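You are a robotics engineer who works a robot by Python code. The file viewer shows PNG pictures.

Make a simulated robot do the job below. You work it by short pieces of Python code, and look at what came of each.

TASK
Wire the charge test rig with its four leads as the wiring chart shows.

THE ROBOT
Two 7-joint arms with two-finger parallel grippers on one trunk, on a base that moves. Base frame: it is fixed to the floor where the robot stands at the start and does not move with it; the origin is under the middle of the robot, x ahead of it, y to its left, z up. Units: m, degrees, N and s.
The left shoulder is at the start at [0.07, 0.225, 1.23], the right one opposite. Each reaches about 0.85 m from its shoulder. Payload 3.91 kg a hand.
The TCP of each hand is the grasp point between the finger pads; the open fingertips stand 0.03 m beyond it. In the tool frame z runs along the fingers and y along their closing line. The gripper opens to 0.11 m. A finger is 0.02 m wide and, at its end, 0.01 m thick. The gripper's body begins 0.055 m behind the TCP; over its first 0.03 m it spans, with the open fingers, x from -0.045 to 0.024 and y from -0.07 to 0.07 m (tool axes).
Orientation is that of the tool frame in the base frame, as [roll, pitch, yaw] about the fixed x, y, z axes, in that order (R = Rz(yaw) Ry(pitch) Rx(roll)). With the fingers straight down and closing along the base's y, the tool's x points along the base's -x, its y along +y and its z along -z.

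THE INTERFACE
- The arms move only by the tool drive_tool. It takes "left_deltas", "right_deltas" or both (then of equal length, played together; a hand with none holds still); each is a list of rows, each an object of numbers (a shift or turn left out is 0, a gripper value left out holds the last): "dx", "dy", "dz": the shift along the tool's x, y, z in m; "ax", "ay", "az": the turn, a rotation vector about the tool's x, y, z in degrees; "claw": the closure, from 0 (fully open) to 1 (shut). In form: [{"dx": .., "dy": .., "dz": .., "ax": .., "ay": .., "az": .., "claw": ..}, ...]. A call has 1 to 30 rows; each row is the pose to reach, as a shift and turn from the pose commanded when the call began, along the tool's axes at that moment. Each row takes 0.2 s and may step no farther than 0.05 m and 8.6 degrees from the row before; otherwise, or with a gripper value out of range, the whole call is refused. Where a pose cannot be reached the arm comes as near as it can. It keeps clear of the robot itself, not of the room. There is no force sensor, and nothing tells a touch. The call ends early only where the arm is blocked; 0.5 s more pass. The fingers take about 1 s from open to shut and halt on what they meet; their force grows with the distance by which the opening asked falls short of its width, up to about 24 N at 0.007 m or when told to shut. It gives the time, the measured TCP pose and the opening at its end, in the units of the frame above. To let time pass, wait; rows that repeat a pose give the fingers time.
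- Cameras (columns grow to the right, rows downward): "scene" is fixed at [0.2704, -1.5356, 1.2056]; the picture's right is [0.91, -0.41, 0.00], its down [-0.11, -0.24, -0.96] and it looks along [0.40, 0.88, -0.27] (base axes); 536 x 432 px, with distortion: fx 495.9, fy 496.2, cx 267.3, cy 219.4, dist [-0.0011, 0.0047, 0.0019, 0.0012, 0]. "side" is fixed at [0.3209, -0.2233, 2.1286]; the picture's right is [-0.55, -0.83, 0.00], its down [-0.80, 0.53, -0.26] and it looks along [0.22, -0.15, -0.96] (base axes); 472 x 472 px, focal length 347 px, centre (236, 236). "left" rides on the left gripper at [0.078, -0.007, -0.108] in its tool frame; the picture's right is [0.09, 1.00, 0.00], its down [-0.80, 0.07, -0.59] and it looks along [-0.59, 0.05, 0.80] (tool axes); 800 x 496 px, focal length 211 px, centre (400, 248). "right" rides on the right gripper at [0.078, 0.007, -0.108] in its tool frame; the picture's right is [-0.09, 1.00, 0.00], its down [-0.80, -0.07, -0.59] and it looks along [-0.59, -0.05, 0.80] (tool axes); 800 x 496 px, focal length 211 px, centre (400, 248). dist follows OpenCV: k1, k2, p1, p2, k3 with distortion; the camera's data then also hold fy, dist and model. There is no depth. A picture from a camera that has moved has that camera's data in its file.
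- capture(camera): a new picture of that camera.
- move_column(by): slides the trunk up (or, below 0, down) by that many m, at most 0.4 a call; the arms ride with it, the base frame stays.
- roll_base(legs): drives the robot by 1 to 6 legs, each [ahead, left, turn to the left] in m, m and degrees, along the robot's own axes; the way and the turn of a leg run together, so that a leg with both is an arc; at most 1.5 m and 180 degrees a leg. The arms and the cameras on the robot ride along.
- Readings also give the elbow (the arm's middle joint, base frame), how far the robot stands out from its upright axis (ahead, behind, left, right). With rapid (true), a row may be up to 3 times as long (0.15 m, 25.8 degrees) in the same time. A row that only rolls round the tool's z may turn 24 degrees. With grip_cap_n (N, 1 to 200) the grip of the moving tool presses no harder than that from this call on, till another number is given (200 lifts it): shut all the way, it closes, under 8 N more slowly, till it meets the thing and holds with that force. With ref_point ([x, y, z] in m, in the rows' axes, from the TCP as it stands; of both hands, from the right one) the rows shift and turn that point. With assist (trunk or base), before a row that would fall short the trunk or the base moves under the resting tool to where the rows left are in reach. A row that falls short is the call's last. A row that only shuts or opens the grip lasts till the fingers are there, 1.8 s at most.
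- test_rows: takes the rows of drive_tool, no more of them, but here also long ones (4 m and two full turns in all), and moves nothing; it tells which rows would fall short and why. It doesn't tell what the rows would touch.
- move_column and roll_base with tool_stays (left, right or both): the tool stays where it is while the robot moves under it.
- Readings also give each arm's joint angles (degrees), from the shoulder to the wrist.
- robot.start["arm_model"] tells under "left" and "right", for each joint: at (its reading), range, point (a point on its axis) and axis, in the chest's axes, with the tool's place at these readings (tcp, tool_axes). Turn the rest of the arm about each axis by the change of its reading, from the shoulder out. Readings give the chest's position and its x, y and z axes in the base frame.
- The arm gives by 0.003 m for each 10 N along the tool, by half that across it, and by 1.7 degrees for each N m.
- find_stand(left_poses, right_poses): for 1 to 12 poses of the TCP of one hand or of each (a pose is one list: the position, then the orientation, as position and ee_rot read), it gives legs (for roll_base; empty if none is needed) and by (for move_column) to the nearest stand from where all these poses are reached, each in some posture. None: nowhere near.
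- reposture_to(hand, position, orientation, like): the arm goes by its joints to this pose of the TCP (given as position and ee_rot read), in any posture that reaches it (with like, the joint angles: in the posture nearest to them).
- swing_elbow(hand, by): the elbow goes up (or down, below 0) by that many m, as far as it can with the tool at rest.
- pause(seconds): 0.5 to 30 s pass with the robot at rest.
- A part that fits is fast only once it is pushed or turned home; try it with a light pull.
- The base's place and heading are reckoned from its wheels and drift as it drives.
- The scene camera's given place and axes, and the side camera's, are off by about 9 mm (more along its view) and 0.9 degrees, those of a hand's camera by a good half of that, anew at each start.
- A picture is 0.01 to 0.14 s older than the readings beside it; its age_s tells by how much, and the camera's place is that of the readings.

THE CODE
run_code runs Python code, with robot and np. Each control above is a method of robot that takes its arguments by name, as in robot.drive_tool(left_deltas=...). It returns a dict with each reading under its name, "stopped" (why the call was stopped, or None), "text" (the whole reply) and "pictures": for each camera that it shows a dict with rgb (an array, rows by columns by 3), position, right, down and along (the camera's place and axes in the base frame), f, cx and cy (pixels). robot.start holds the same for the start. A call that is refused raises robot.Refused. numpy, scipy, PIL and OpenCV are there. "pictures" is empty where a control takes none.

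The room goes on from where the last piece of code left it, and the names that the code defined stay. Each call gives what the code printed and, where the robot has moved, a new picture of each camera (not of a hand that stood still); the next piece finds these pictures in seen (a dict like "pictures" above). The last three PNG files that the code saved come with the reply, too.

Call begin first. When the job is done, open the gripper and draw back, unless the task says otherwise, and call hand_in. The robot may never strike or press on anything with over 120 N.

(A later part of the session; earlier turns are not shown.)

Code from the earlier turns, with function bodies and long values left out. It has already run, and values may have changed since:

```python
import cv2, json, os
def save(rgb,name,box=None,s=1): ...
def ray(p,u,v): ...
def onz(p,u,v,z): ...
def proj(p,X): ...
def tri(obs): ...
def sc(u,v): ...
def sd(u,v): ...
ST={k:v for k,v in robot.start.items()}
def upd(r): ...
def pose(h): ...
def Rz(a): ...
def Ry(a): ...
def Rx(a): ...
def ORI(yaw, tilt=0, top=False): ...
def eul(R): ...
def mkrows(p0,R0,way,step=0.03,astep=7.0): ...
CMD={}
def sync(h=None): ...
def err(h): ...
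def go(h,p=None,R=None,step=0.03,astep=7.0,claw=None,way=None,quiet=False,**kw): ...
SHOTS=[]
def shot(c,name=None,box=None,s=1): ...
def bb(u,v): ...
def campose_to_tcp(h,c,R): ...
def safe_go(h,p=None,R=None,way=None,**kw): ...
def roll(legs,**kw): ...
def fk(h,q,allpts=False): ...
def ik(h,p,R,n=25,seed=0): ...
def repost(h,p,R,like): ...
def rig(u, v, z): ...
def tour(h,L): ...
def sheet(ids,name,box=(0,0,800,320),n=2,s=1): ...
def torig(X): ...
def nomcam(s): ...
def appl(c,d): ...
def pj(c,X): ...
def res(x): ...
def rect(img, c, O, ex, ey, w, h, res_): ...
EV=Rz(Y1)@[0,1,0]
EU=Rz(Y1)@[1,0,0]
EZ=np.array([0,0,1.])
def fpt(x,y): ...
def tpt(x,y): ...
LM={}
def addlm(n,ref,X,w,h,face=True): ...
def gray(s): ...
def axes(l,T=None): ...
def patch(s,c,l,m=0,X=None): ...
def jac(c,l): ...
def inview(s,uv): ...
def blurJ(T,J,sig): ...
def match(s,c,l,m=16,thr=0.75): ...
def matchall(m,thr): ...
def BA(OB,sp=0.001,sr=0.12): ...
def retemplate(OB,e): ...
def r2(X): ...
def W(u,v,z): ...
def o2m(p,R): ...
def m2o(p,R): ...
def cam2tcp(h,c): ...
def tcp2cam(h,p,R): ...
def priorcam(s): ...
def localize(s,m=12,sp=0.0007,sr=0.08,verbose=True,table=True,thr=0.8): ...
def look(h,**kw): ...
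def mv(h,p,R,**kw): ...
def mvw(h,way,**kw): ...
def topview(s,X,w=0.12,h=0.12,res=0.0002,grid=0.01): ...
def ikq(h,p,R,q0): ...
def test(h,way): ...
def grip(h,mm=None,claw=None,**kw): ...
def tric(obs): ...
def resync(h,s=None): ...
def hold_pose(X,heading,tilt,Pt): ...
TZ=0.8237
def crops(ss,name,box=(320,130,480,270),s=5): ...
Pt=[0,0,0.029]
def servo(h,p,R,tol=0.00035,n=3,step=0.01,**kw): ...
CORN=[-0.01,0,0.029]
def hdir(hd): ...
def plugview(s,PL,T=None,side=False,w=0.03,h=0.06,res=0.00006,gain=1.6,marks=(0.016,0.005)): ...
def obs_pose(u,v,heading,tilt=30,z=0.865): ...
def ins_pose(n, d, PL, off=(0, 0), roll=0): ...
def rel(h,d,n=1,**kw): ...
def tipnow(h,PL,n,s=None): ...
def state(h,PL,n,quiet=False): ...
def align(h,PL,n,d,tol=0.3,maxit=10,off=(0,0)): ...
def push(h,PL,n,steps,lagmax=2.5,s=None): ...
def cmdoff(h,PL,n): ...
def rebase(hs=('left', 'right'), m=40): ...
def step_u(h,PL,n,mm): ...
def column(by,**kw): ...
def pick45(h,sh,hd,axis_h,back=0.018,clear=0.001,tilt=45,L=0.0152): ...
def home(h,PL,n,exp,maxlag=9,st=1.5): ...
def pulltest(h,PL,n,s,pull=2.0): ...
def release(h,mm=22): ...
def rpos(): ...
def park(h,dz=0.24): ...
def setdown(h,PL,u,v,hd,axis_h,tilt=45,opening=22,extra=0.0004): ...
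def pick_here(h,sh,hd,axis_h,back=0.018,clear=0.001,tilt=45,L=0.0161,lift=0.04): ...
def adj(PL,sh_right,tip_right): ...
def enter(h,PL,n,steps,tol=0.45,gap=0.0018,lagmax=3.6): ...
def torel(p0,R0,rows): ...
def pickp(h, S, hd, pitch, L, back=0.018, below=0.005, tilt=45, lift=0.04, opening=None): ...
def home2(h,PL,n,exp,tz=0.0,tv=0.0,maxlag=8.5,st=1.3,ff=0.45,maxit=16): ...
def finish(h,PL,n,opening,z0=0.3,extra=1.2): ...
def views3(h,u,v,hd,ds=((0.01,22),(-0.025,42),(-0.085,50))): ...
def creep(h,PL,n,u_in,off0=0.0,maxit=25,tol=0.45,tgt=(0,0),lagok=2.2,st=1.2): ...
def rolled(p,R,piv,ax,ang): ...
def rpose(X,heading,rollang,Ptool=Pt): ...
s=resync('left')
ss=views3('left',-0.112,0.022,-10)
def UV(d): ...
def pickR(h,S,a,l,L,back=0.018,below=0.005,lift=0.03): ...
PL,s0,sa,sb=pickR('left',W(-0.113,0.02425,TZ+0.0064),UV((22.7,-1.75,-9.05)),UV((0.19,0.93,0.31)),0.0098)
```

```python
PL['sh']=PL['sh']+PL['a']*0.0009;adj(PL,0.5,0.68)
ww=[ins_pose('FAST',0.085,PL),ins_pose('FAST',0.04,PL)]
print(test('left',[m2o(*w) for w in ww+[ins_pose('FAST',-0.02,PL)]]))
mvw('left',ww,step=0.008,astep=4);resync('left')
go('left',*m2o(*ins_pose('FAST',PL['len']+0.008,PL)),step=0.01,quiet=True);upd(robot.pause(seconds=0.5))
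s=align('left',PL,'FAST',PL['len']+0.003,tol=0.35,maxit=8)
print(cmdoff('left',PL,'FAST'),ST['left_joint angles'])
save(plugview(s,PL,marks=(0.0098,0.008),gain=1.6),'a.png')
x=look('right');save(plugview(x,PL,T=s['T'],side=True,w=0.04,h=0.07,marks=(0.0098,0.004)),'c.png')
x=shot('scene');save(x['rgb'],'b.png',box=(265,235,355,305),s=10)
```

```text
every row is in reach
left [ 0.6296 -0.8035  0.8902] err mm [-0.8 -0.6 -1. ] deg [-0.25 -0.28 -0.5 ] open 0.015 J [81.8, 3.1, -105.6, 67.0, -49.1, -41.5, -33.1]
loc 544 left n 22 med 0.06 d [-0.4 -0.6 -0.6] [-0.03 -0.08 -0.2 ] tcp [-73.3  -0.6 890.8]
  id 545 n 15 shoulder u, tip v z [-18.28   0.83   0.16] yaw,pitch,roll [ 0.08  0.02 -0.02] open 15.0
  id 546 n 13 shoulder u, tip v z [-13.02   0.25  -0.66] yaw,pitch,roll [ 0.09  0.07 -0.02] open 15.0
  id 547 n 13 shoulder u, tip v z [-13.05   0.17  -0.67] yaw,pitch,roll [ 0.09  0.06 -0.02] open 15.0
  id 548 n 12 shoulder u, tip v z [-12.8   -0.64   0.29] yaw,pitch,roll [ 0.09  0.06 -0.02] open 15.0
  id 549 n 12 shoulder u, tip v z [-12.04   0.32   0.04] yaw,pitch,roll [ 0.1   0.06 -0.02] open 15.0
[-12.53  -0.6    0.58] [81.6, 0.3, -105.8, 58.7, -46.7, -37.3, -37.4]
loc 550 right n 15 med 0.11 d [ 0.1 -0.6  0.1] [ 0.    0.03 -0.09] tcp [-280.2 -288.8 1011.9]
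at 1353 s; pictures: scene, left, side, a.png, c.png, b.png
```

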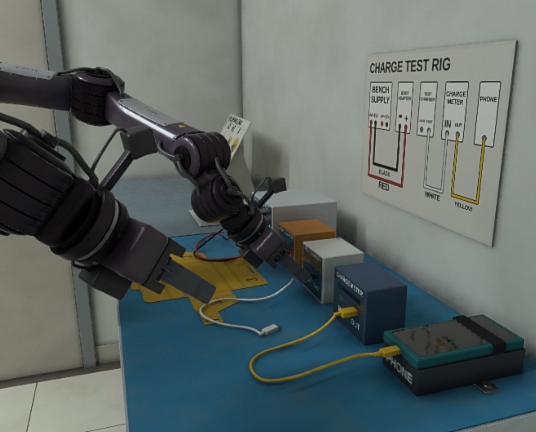

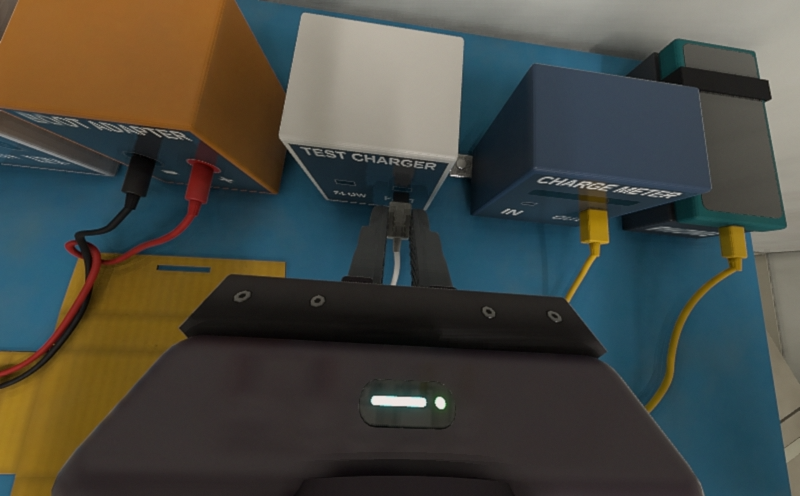

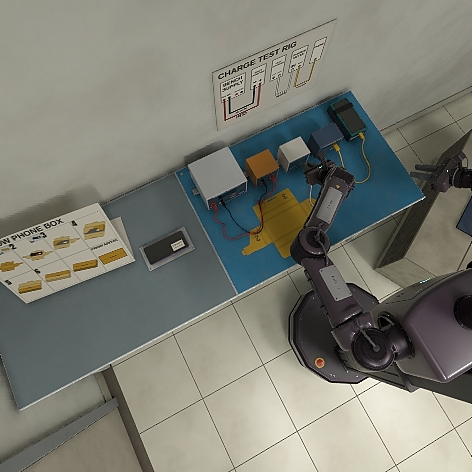

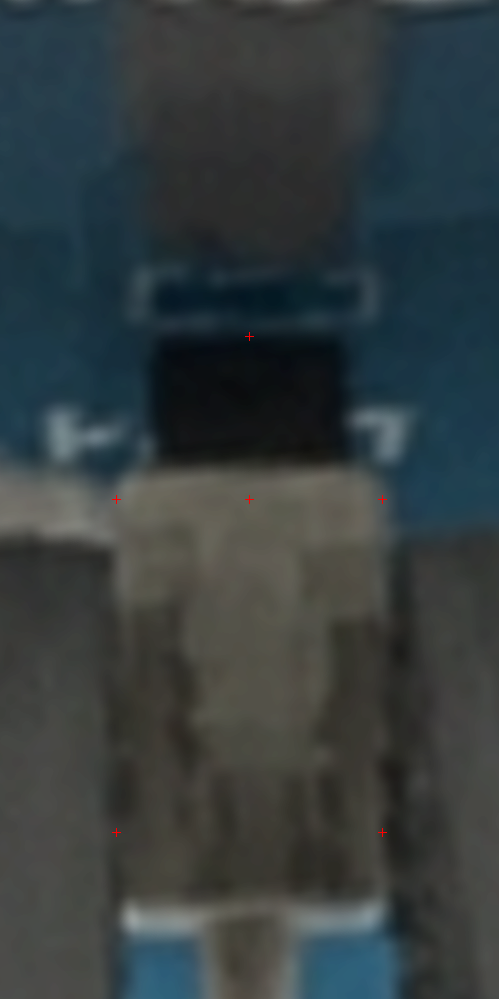

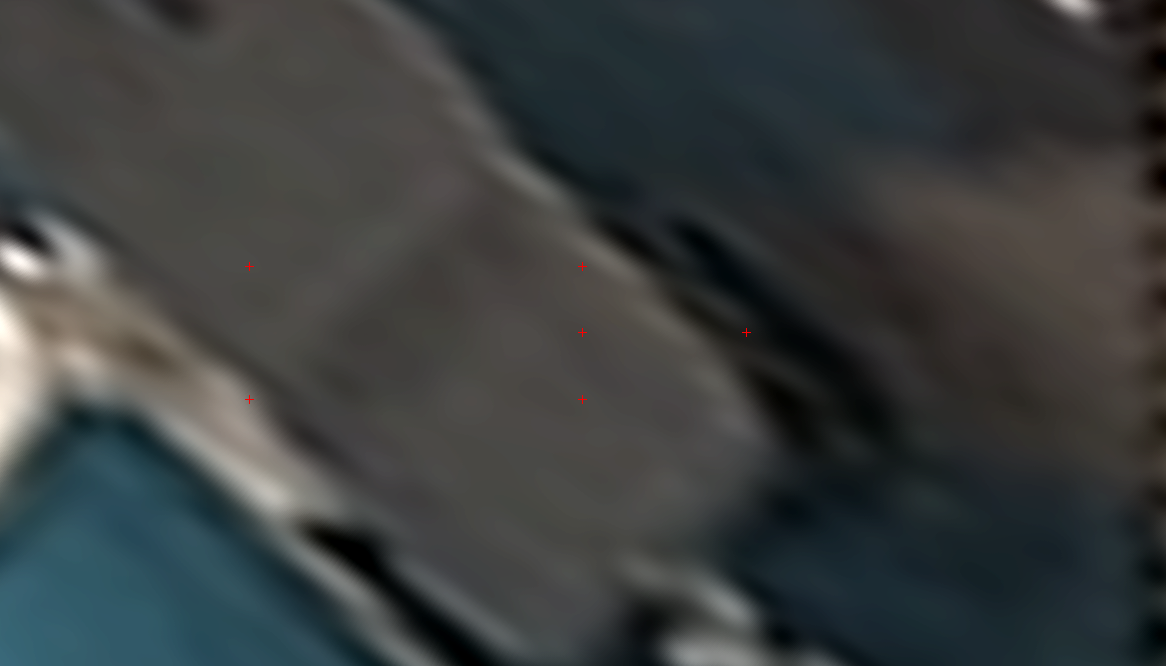

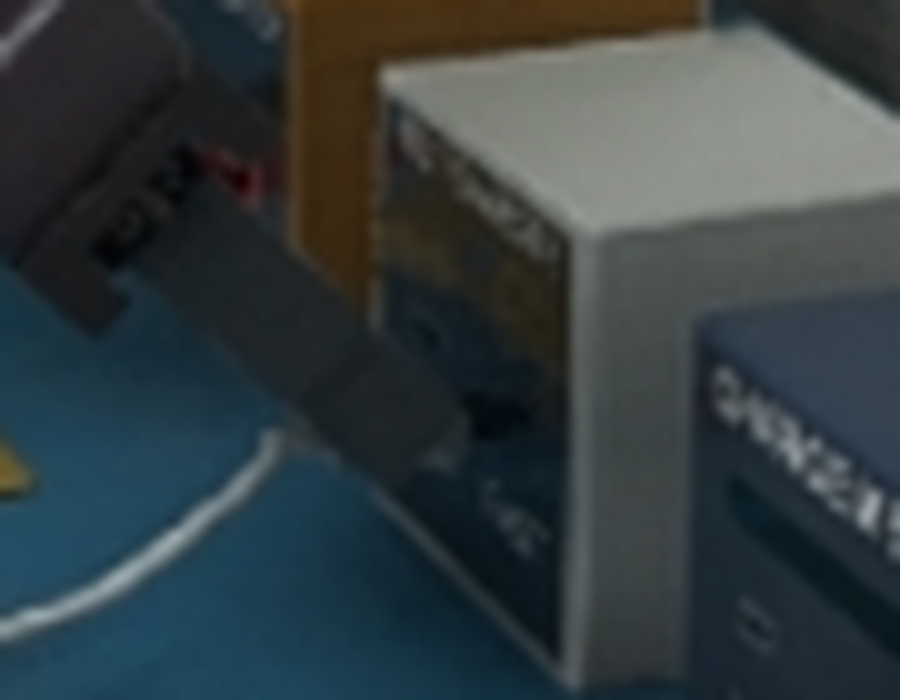

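```python
off0=cmdoff('left',PL,'FAST')[0]-s['e'][0]
out,ok=creep('left',PL,'FAST',-6.8,off0=off0,maxit=11)
print(cmdoff('left',PL,'FAST'))
save(np.hstack([plugview(x,PL,marks=(0.0098,0.008),gain=1.8) for x in (out[len(out)//2],out[-1])]),'a.png')
```

```text
id 552 n 12 shoulder u, tip v z [-12.03   0.32   0.04] yaw,pitch,roll [ 0.1   0.06 -0.02] open 15.0
      lag -0.0 -> step 1.2 [-0.23 -0.  ]
  id 553 n 12 shoulder u, tip v z [-10.95  -0.83  -0.09] yaw,pitch,roll [ 0.08  0.04 -0.03] open 15.0
      lag 0.11 -> step 0.5 [0.58 0.  ]
  id 554 n 12 shoulder u, tip v z [-9.99  0.43 -0.11] yaw,pitch,roll [ 0.1   0.04 -0.01] open 15.0
      lag -0.35 -> step 1.2 [-0.3  0. ]
  id 555 n 10 shoulder u, tip v z [-9.26  0.08  0.07] yaw,pitch,roll [ 0.07  0.12 -0.04] open 15.0
      lag 0.13 -> step 1.2 [-0. -0.]
  id 556 n 10 shoulder u, tip v z [-8.38  0.22  0.05] yaw,pitch,roll [ 0.11 -0.14  0.1 ] open 15.0
      lag 0.45 -> step 1.2 [-0.16 -0.  ]
  id 557 n 10 shoulder u, tip v z [-7.69  0.14  0.06] yaw,pitch,roll [ 0.13 -0.15  0.13] open 15.0
      lag 0.95 -> step 1.2 [-0.1 -0. ]
  id 558 n 10 shoulder u, tip v z [-7.45  0.11  0.11] yaw,pitch,roll [ 0.1  -0.36  0.14] open 15.0
      lag 1.92 -> step 1.2 [-0. -0.]
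  id 559 n 10 shoulder u, tip v z [-6.69 -0.01  0.1 ] yaw,pitch,roll [ 0.02 -0.5   0.11] open 15.0
entered
[-4.83 -0.81  0.58]
at 1360 s; pictures: scene, left, side, a.png
```

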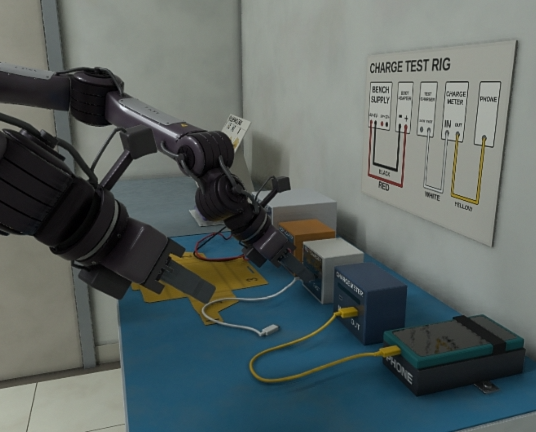

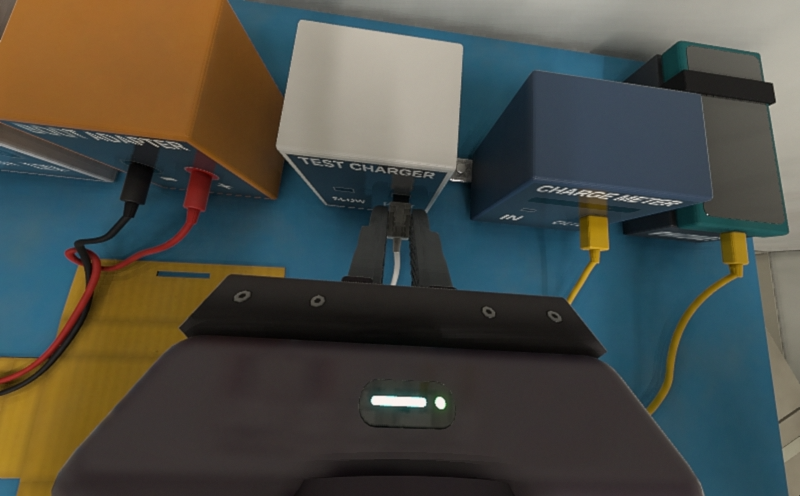

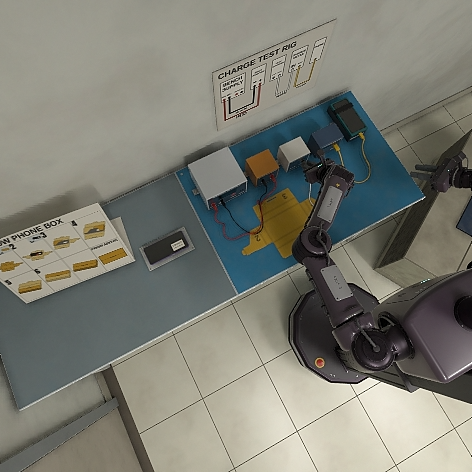

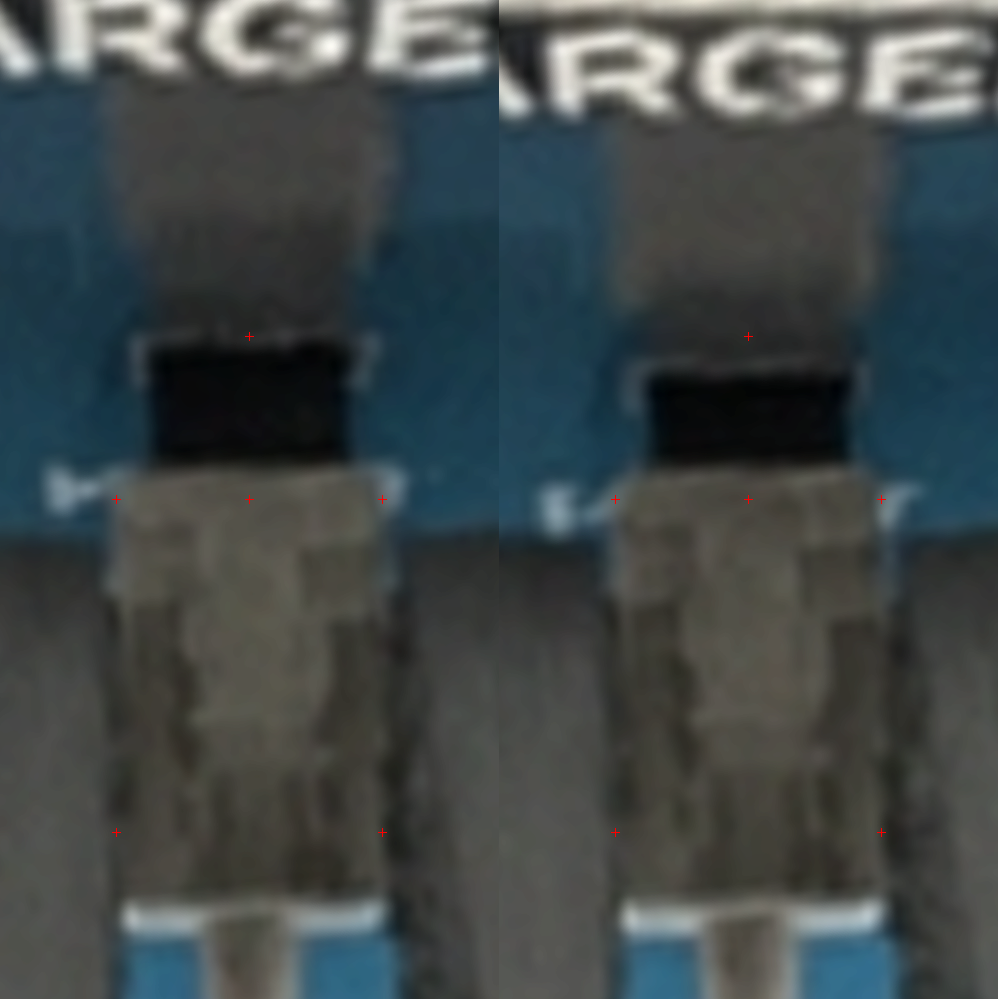

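```python
out,ok=home2('left',PL,'FAST',0.0,tz=0.1,tv=0.0,maxlag=7.8,ff=0.3)
save(np.hstack([plugview(x,PL,marks=(0.0098,0.008),gain=1.8) for x in (out[len(out)//2],out[-1])]),'a.png')
```

```text
id 561 n 10 shoulder u, tip v z [-5.83 -0.1   0.06] yaw,pitch,roll [ 0.07 -0.57  0.15] open 15.0
      cmd [-3.53 -0.8   0.58] lag 2.3
  id 562 n 10 shoulder u, tip v z [-5.56 -0.15  0.1 ] yaw,pitch,roll [ 0.07 -0.61  0.15] open 15.0
      cmd [-2.23 -0.75  0.74] lag 3.33
  id 563 n 10 shoulder u, tip v z [-4.96 -0.27  0.1 ] yaw,pitch,roll [ 0.11 -0.63  0.19] open 15.0
      cmd [-0.93 -0.67  1.05] lag 4.03
  id 564 n 10 shoulder u, tip v z [-4.82 -0.3   0.09] yaw,pitch,roll [-0.   -0.74  0.16] open 15.0
      cmd [ 0.37 -0.54  1.26] lag 5.19
  id 565 n 10 shoulder u, tip v z [-4.27 -0.3   0.1 ] yaw,pitch,roll [-0.   -0.9   0.18] open 15.0
      cmd [ 1.67 -0.39  1.61] lag 5.94
  id 566 n 9 shoulder u, tip v z [-1.28 -0.27  0.02] yaw,pitch,roll [ 0.01 -0.86  0.25] open 15.0
      cmd [ 2.97 -0.24  1.84] lag 4.25
  id 567 n 8 shoulder u, tip v z [-0.17 -0.25  0.06] yaw,pitch,roll [-0.07 -0.88  0.21] open 15.0
      cmd [ 4.27 -0.1   1.38] lag 4.44
  id 568 n 8 shoulder u, tip v z [-0.17 -0.27  0.03] yaw,pitch,roll [-0.07 -1.01  0.24] open 15.0
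      cmd [5.57 0.02 1.46] lag 5.74
hard stop
at 1368 s; pictures: scene, left, side, a.png
```

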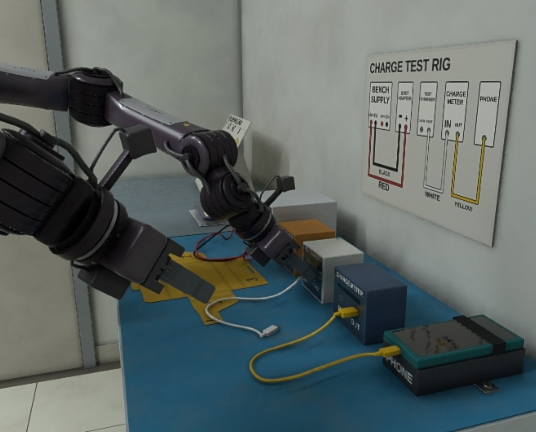

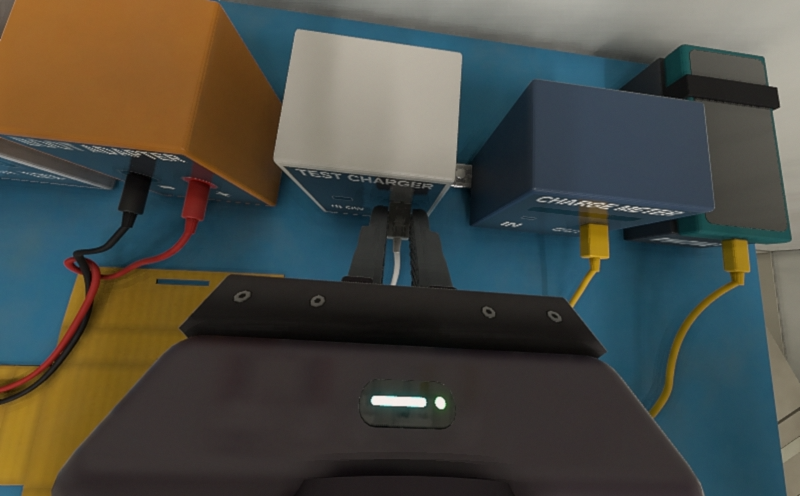

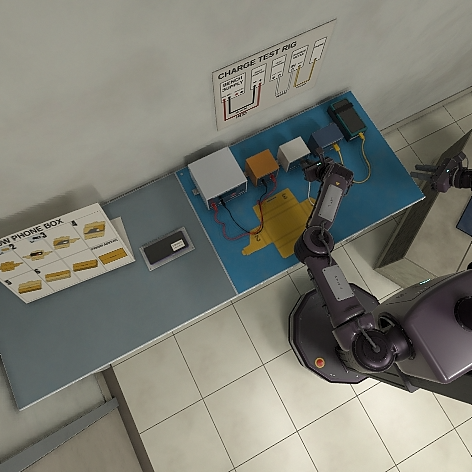

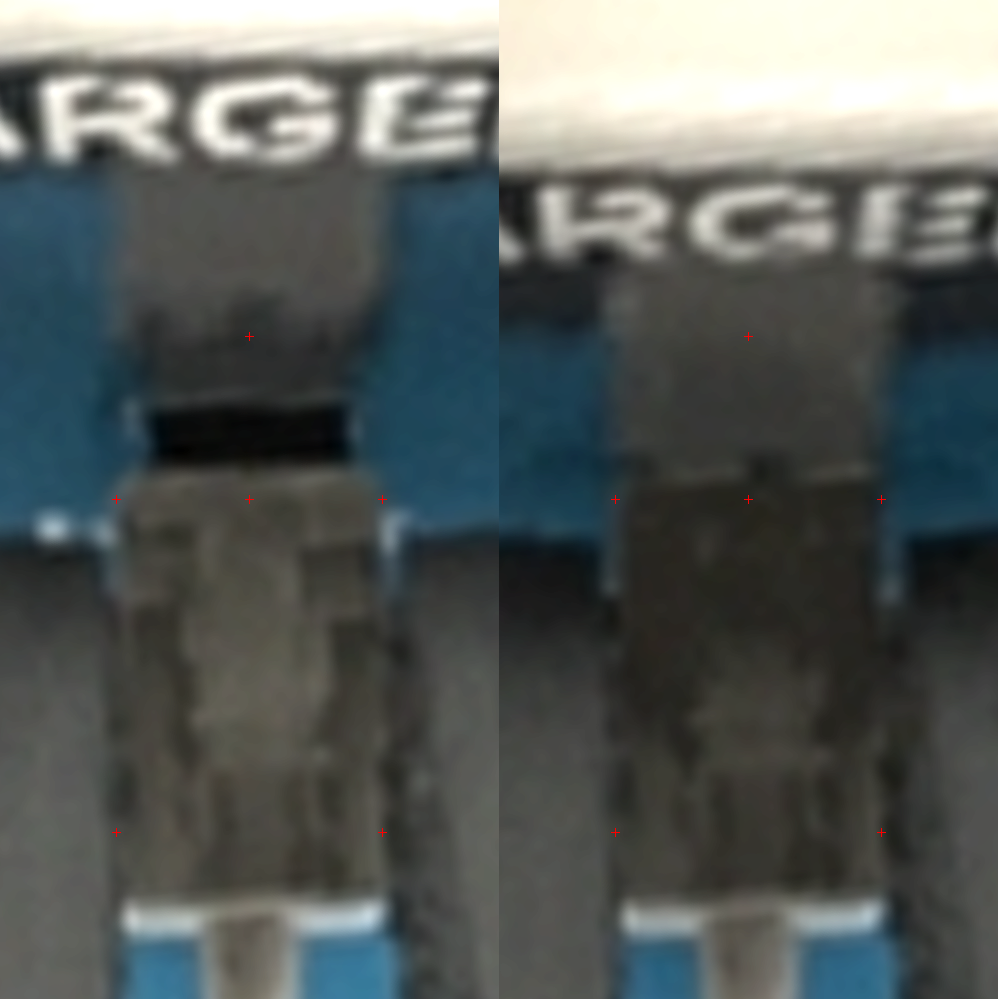

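```python
s=finish('left',PL,'FAST',27)
if s is not None:
    mvw('left',[hold_pose(W(-0.13,0.05,TZ+0.14),0,45,Pt),hold_pose(W(-0.22,0.25,TZ+0.2),-15,45,Pt)],step=0.02)
    grip('right',36)
    mvw('right',[hold_pose(W(-0.16,-0.11,TZ+0.06),15,45,Pt)],step=0.02);s=resync('right')
    print(ST['right_joint angles'])
    save(topview(s,W(-0.125,-0.06,TZ+0.006),0.2,0.16,0.0002),'a.png')
```

```text
id 569 n 9 shoulder u, tip v z [-0.15 -0.28  0.03] yaw,pitch,roll [-0.14 -1.16  0.23] open 15.0
  id 570 n 10 shoulder u, tip v z [-0.08 -0.27  0.09] yaw,pitch,roll [-0.05 -0.15 -0.02] open 15.0
  id 571 n 10 shoulder u, tip v z [-0.1  -0.27  0.08] yaw,pitch,roll [-0.04  0.01  0.  ] open 15.0
     cmd [-0.09  0.02  0.3 ]
  id 572 n 10 shoulder u, tip v z [-0.11 -0.25  0.08] yaw,pitch,roll [-0.07  0.12 -0.04] open 15.0
     cmd [-2.09  0.02  0.3 ]
  id 573 n 10 shoulder u, tip v z [-0.1  -0.25  0.09] yaw,pitch,roll [-0.14 -0.04 -0.02] open 15.0
     cmd [0.41 0.02 0.3 ]
moved under pull -0.03 final -0.02
grip left 26.8 None
loc 574 left n 9 med 0.09 d [-0.7  0.1  0.8] [ 0.03 -0.03 -0.17] tcp [-32.1   0.9 891.4]
left [ 0.6589 -0.8077  0.9312] err mm [-0.3 -2.  -0.2] deg [ 0.05  0.11 -0.2 ] open 0.0268 J [85.0, 1.8, -102.1, 61.8, -52.2, -37.2, -36.3]
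loc 575 left n 10 med 0.12 d [-0.4 -0.5  0.3] [-0.01 -0.05 -0.13] tcp [-43.8   0.  931. ]
left [ 0.4989 -0.5292  1.0423] err mm [-1.1 -2.2 -1.9] deg [-0.44 -0.14 -0.09] open 0.0268 J [94.3, 77.5, -93.6, 135.8, -53.7, -28.4, -55.3]
grip right 35.9 None
right [ 0.5124 -0.9035  0.9013] err mm [ 3.5 -1.2 -2.9] deg [-0.31 -0.34  0.01] open 0.0359 J [78.9, 57.0, -105.9, 113.5, -24.2, -38.4, -72.6]
loc 576 right n 14 med 0.09 d [-0.3 -0.8 -0.1] [-0.06 -0.1  -0.07] tcp [-175.8 -115.2  902.4]
[78.9, 57.0, -105.9, 113.5, -24.2, -38.4, -72.6]
at 1386 s; pictures: scene, right, left, side, a.png
```

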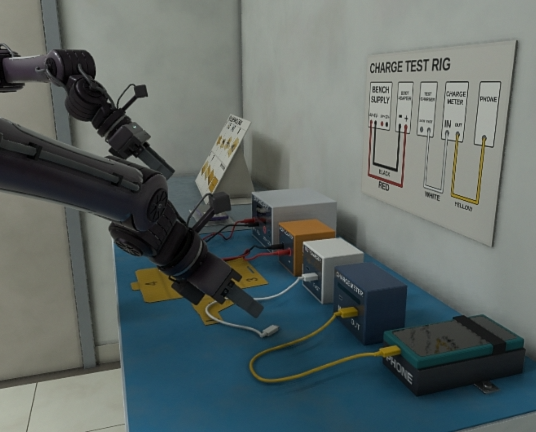

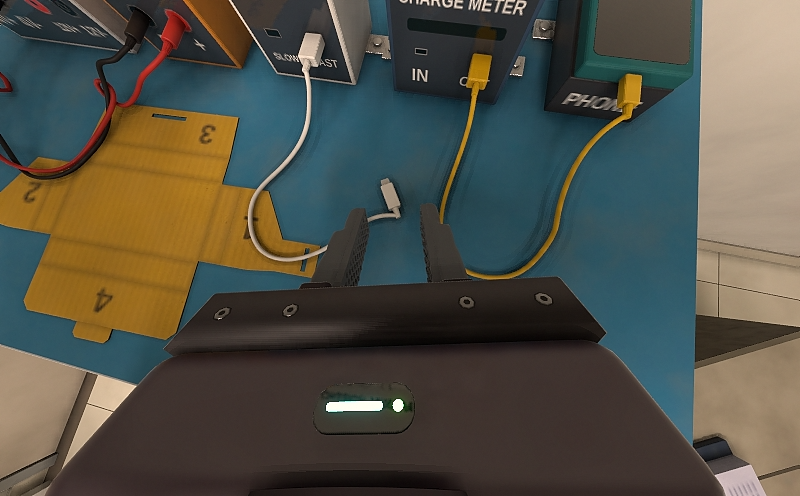

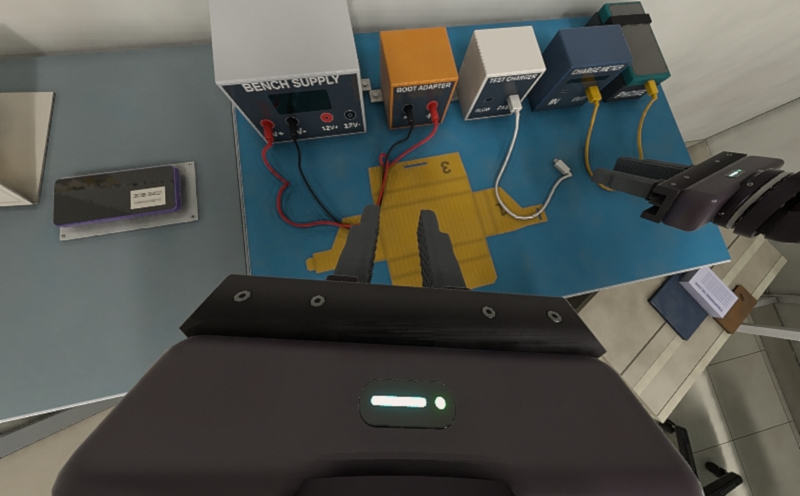

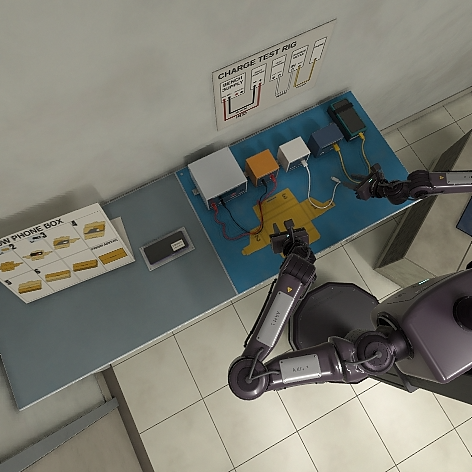

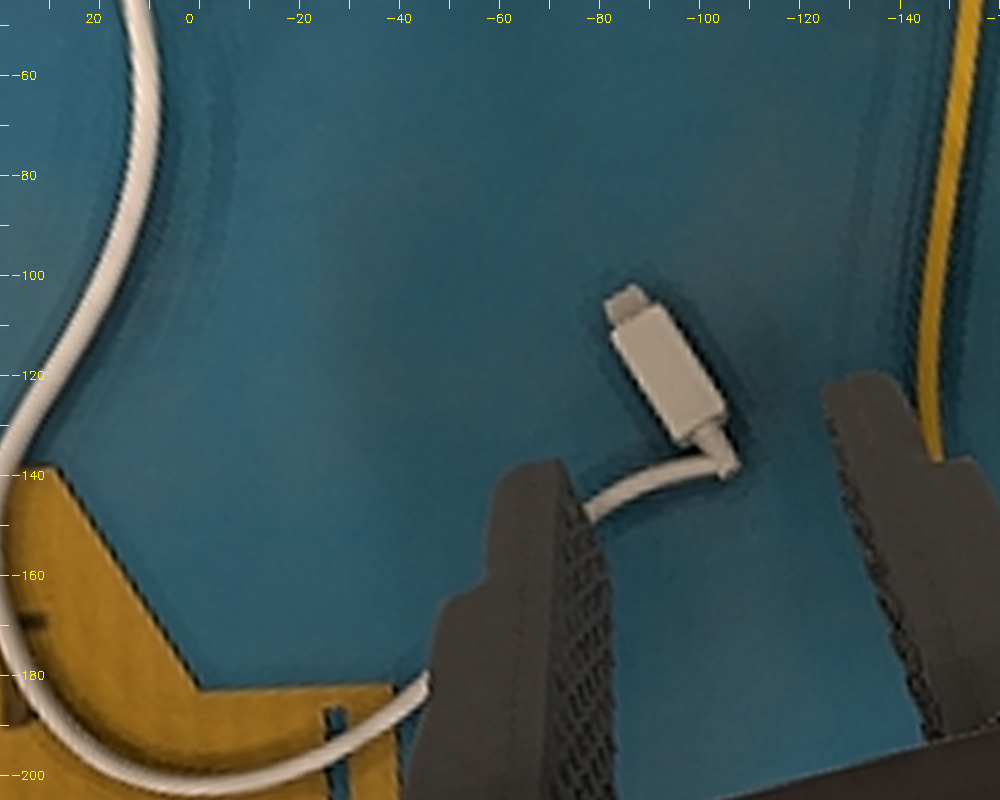

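```python
ss=views3('right',-0.109,-0.0873,33)
def alongview(s,X,hd,w=0.03,h=0.055,res=0.00006):
    im=rect(s['rgb'],s['c'],X,-hdir(hd+90),-hdir(hd),int(w/res),int(h/res),res)[0].copy();cy,cx=(im.shape[0]-1)/2,(im.shape[1]-1)/2
    for k in range(-20,21,5):
        y=int(round(cy-k/1000/res));cv2.line(im,(0,y),(10,y),(255,255,0),1);cv2.putText(im,str(k),(12,y+4),0,0.4,(255,255,0),1)
    for da,dl in[(12.3,6),(12.3,-6),(-12.3,6),(-12.3,-6),(0,0)]: cv2.drawMarker(im,(int(round(cx-dl/1000/res)),int(round(cy-da/1000/res))),(255,0,0),cv2.MARKER_CROSS,9,1)
    d=X-s['c'][0];print('slopes fwd,left',round(d@hdir(hd)/-d[2],2),round(d@hdir(hd+90)/-d[2],2));return im
Xc=W(-0.109,-0.0873,TZ+0.0065)-hdir(33)*0.0123
save(np.hstack([alongview(x,Xc,33) for x in ss]),'a.png')
```

```text
loc 577 right n 11 med 0.15 d [-0.4 -0.8  0.4] [ 0.11  0.02 -0.05] tcp [-102.5  -81.7  882.7]
loc 578 right n 12 med 0.14 d [-0.5 -1.2 -0.1] [ 0.06  0.03 -0.11] tcp [-140.5 -108.4  880.3]
loc 579 right n 12 med 0.08 d [-0.2 -0.9  0.9] [-0.   -0.06 -0.1 ] tcp [-193.6 -143.4  878.9]
[ -72.9  -75.2 1004.2]
[-147.2 -125.8 1004.2]
[-214.9 -170.8  999.3]
slopes fwd,left -0.28 0.06
slopes fwd,left 0.23 0.07
slopes fwd,left 0.72 0.07
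at 1392 s; pictures: scene, right, side, a.png
```

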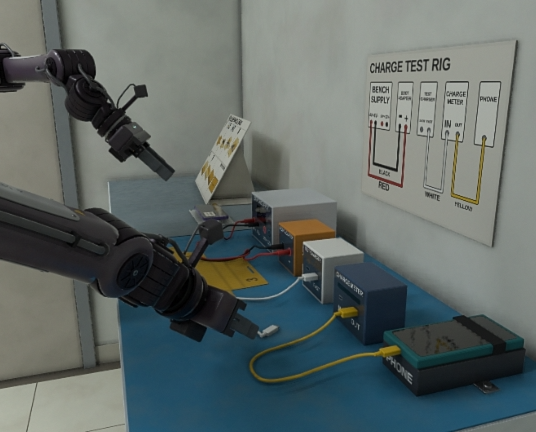

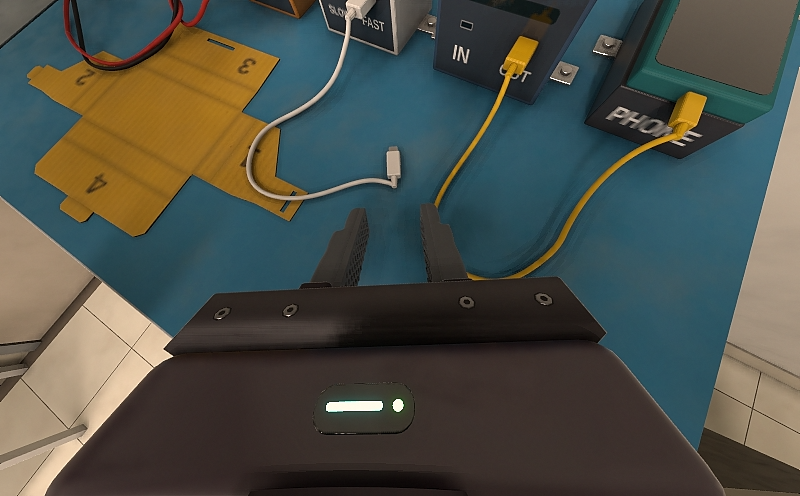

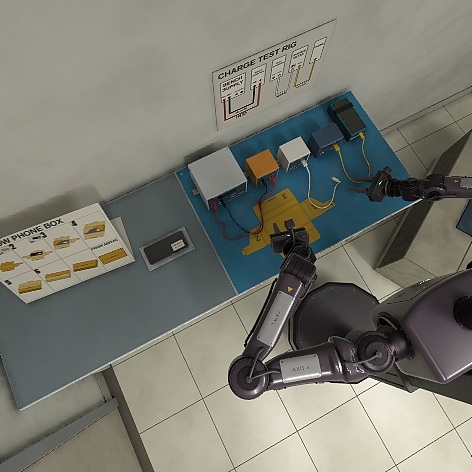

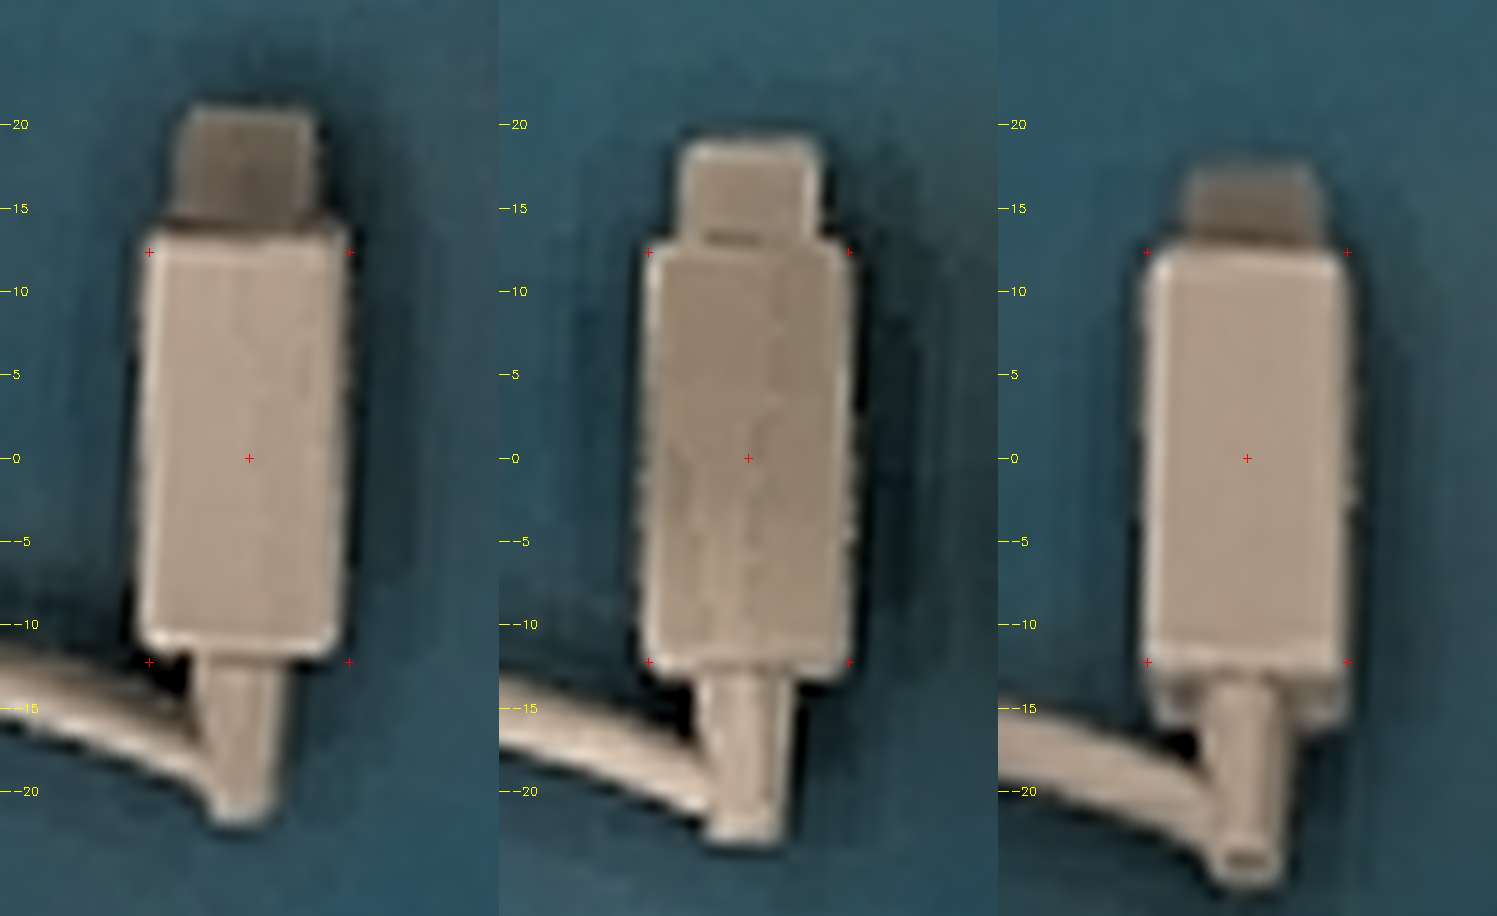

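```python
grip('right',21)
PL,s0,sa,sb=pickp('right',W(-0.1085,-0.0870,TZ+0.00325),32.7,0,0.0071,back=0.0178,lift=0.025)
ww=[hold_pose(W(-0.075,-0.092,TZ+0.04),8,45,PL['sh']),ins_pose('IN',0.04,PL)]
print(test('right',[m2o(*w) for w in ww+[ins_pose('IN',-0.02,PL)]]))
mvw('right',ww,step=0.008,astep=4);sc_=resync('right')
save(np.hstack([plugview(x,PL,marks=(0.0071,0.006),gain=1.2) for x in (sa,sb,sc_)]),'a.png')
```

```text
grip right 20.9 None
corner [-123.4663  -96.6359  824.7   ]
right [ 0.5546 -0.8965  0.8751] err mm [-0.5  0.7 -2.2] deg [ 0.02 -0.21 -0.01] open 0.0209 J [76.4, 53.1, -105.0, 99.6, -18.9, -17.1, -90.7]
 servo 580 n 9 err uvz [-0.68  1.85 -2.44] [-0.   -0.17  0.06]
 servo 581 n 8 err uvz [-0.62 -0.75  0.34] [ 0.04 -0.21  0.02]
 servo 582 n 8 err uvz [ 0.2   0.53 -0.53] [ 0.03 -0.15  0.04]
grip right 11.2 None
loc 583 right n 8 med 0.17 d [-0.3 -1.3 -0.3] [ 0.04 -0.1  -0.12] tcp [-134.9 -103.6  852.1]
{'sh': array([0.0044, 0.0002, 0.0398]), 'a': array([0.7104, 0.0006, 0.7038]), 'len': 0.0071}
right [ 0.554  -0.8975  0.8759] err mm [-1.  -0.7 -1.2] deg [-0.07 -0.   -0.2 ] open 0.0112 J [76.3, 53.1, -104.3, 99.6, -20.0, -17.3, -90.7]
loc 584 right n 12 med 0.1 d [-0.1 -0.6  0.1] [-0.01 -0.05 -0.19] tcp [-135.  -104.   876.9]
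open 0.0112
every row is in reach
right [ 0.6201 -0.9009  0.8937] err mm [ 1.1 -0.7  0.7] deg [ 0.16  0.11 -0.1 ] open 0.0112 J [75.0, 37.5, -95.3, 88.1, -37.1, -41.4, -58.7]
loc 585 right n 13 med 0.05 d [-0.7 -1.3  0.2] [-0.04 -0.   -0.15] tcp [-69.9 -98.4 893.3]
at 1402 s; pictures: scene, right, side, a.png
```

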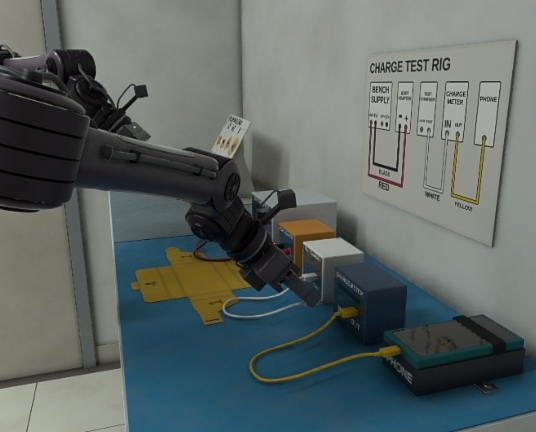

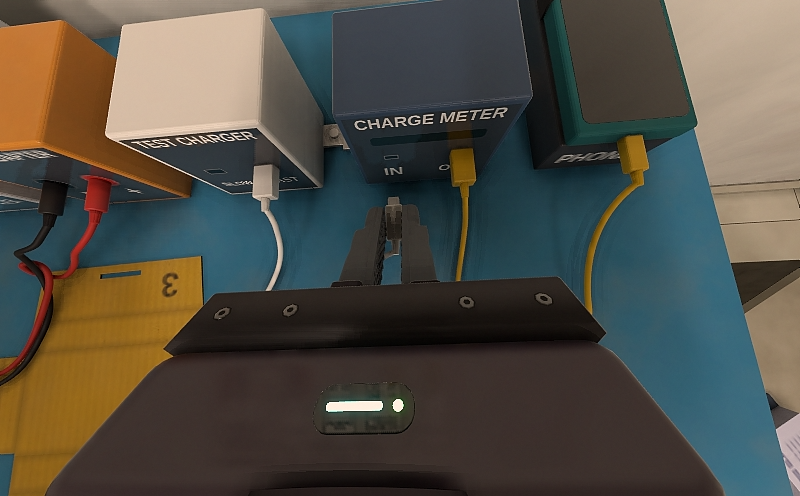

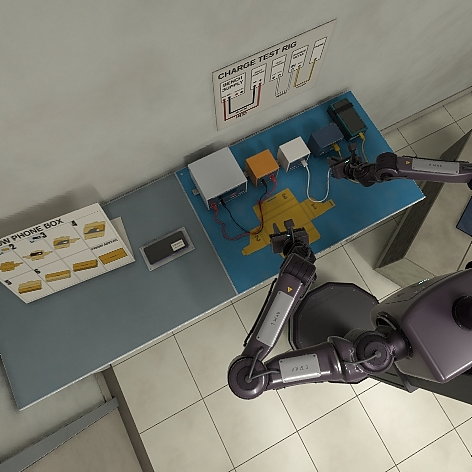

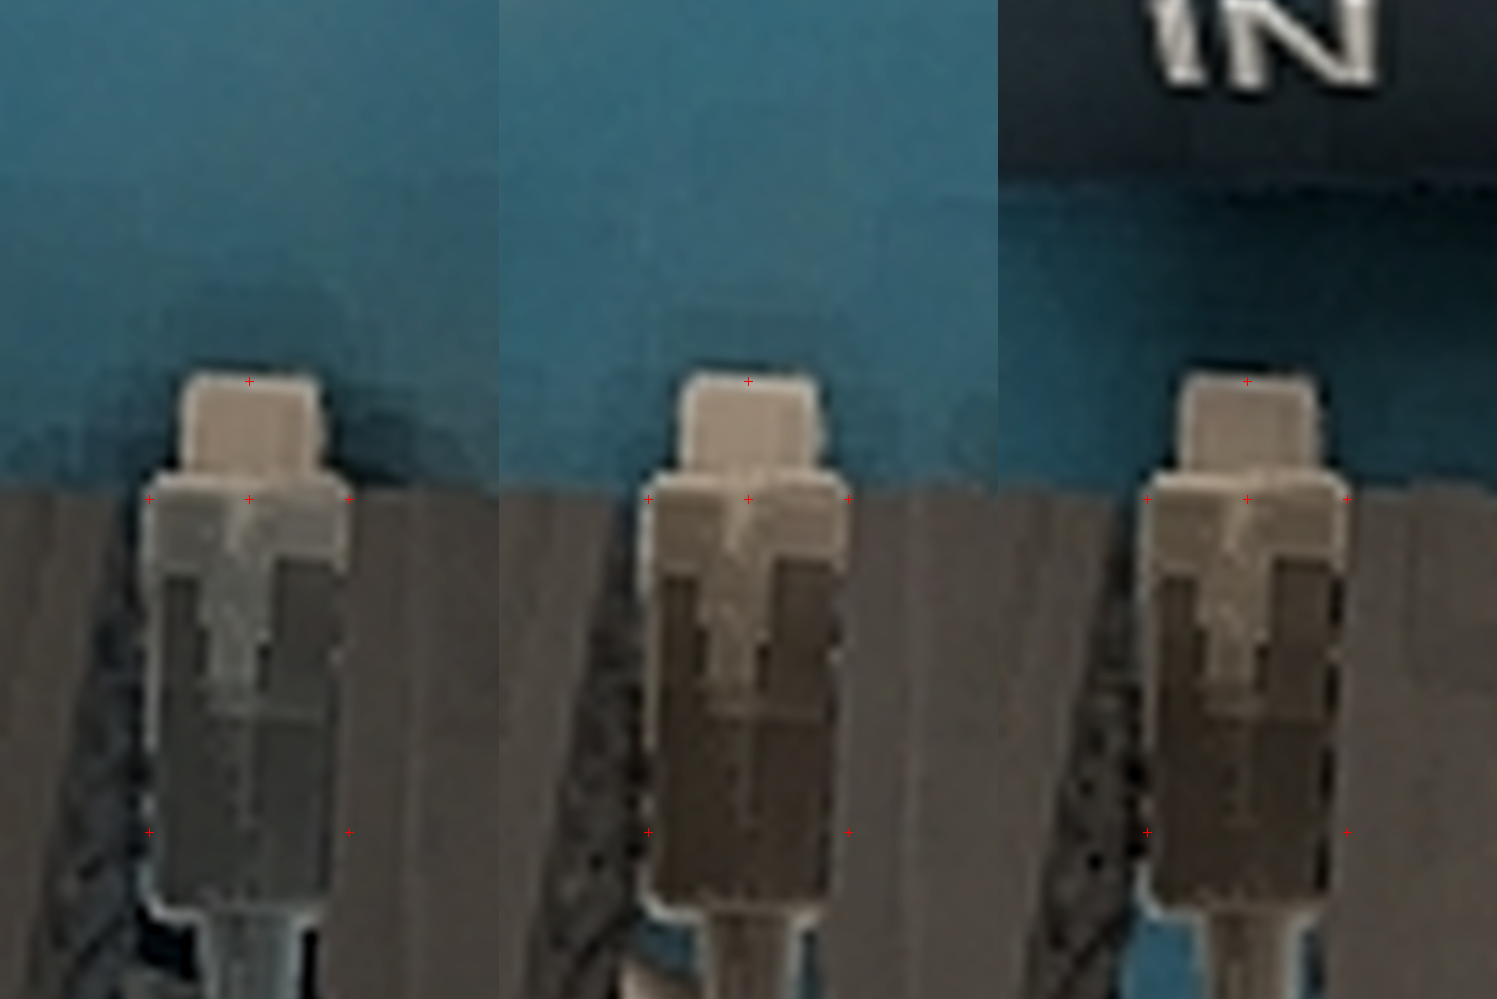

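```python
PL['sh']=PL['sh']+PL['a']*0.0005;adj(PL,0.05,0.1)
go('right',*m2o(*ins_pose('IN',PL['len']+0.007,PL)),step=0.01,quiet=True);upd(robot.pause(seconds=0.5))
s=align('right',PL,'IN',PL['len']+0.0025,tol=0.3,maxit=8)
print(cmdoff('right',PL,'IN'),ST['right_joint angles'])
off0=cmdoff('right',PL,'IN')[0]-s['e'][0]
out,ok=creep('right',PL,'IN',-5.2,off0=off0,maxit=9)
print(cmdoff('right',PL,'IN'))
save(np.hstack([plugview(x,PL,marks=(0.0071,0.006),gain=1.8) for x in (s,out[len(out)//2],out[-1])]),'a.png')
```

```text
id 586 n 9 shoulder u, tip v z [-14.16   0.98   0.81] yaw,pitch,roll [ 0.11  0.16 -0.15] open 11.2
  id 587 n 7 shoulder u, tip v z [-10.58  -0.84   0.55] yaw,pitch,roll [ 0.11  0.18 -0.15] open 11.2
  id 588 n 7 shoulder u, tip v z [-9.81 -0.34  0.11] yaw,pitch,roll [ 0.11  0.19 -0.15] open 11.2
  id 589 n 1 shoulder u, tip v z [-11.54  -1.86  -0.1 ] yaw,pitch,roll [ 0.04  0.17 -0.2 ] open 11.2
Traceback (most recent call last):
  File "code161", line 3, in <module>
    s=align('right',PL,'IN',PL['len']+0.0025,tol=0.3,maxit=8)
  File "code31", line 10, in align
    s=state(h,PL,n);assert s['n']>=4
                           ^^^^^^^^^
AssertionError
at 1408 s; pictures: scene, right, side
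```

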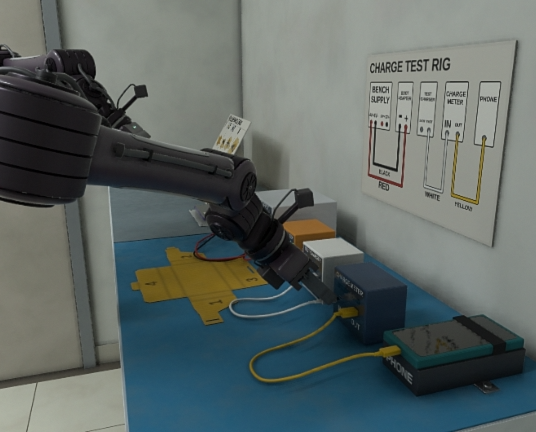

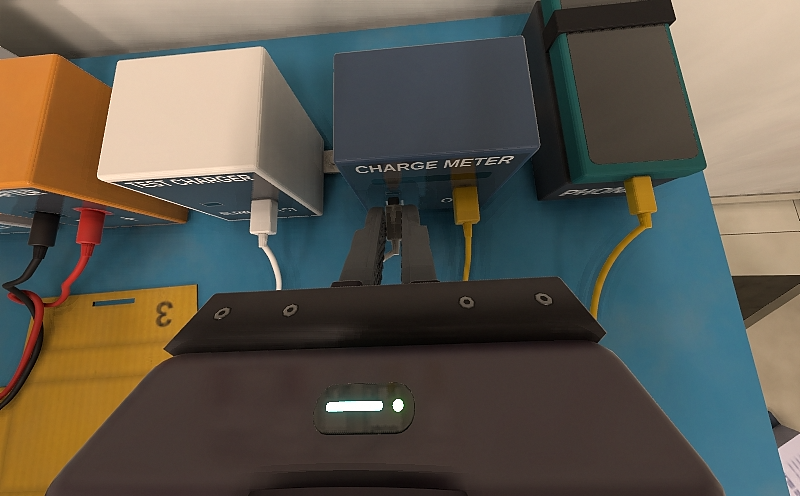

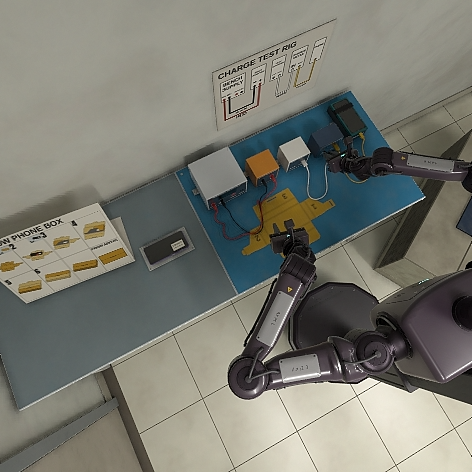

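```python
for x in (SHOTS[588],SHOTS[589]):
    c0=priorcam(x)
    print([(n,np.round(r[0]-pj(c0,l['X'])[0],1).tolist(),round(float(r[1]),2)) for n,l in LM.items() if l['face'] for r in [match(x,c0,l,12,0.8)] if r])
s=state('right',PL,'IN');s=state('right',PL,'IN')
save(plugview(s,PL,marks=(0.0071,0.006),gain=1.8),'a.png')
```

```text
[('TEST', [2.6, 2.2], 0.94), ('CHAR', [2.6, 2.2], 0.96), ('GER', [2.6, 2.3], 0.94)]
[('TEST', [2.7, 2.3], 0.94)]
  id 590 n 1 shoulder u, tip v z [-11.54  -1.86  -0.1 ] yaw,pitch,roll [ 0.04  0.17 -0.2 ] open 11.2
  id 591 n 1 shoulder u, tip v z [-11.54  -1.86  -0.1 ] yaw,pitch,roll [ 0.04  0.17 -0.2 ] open 11.2
at 1408 s; pictures: a.png
```

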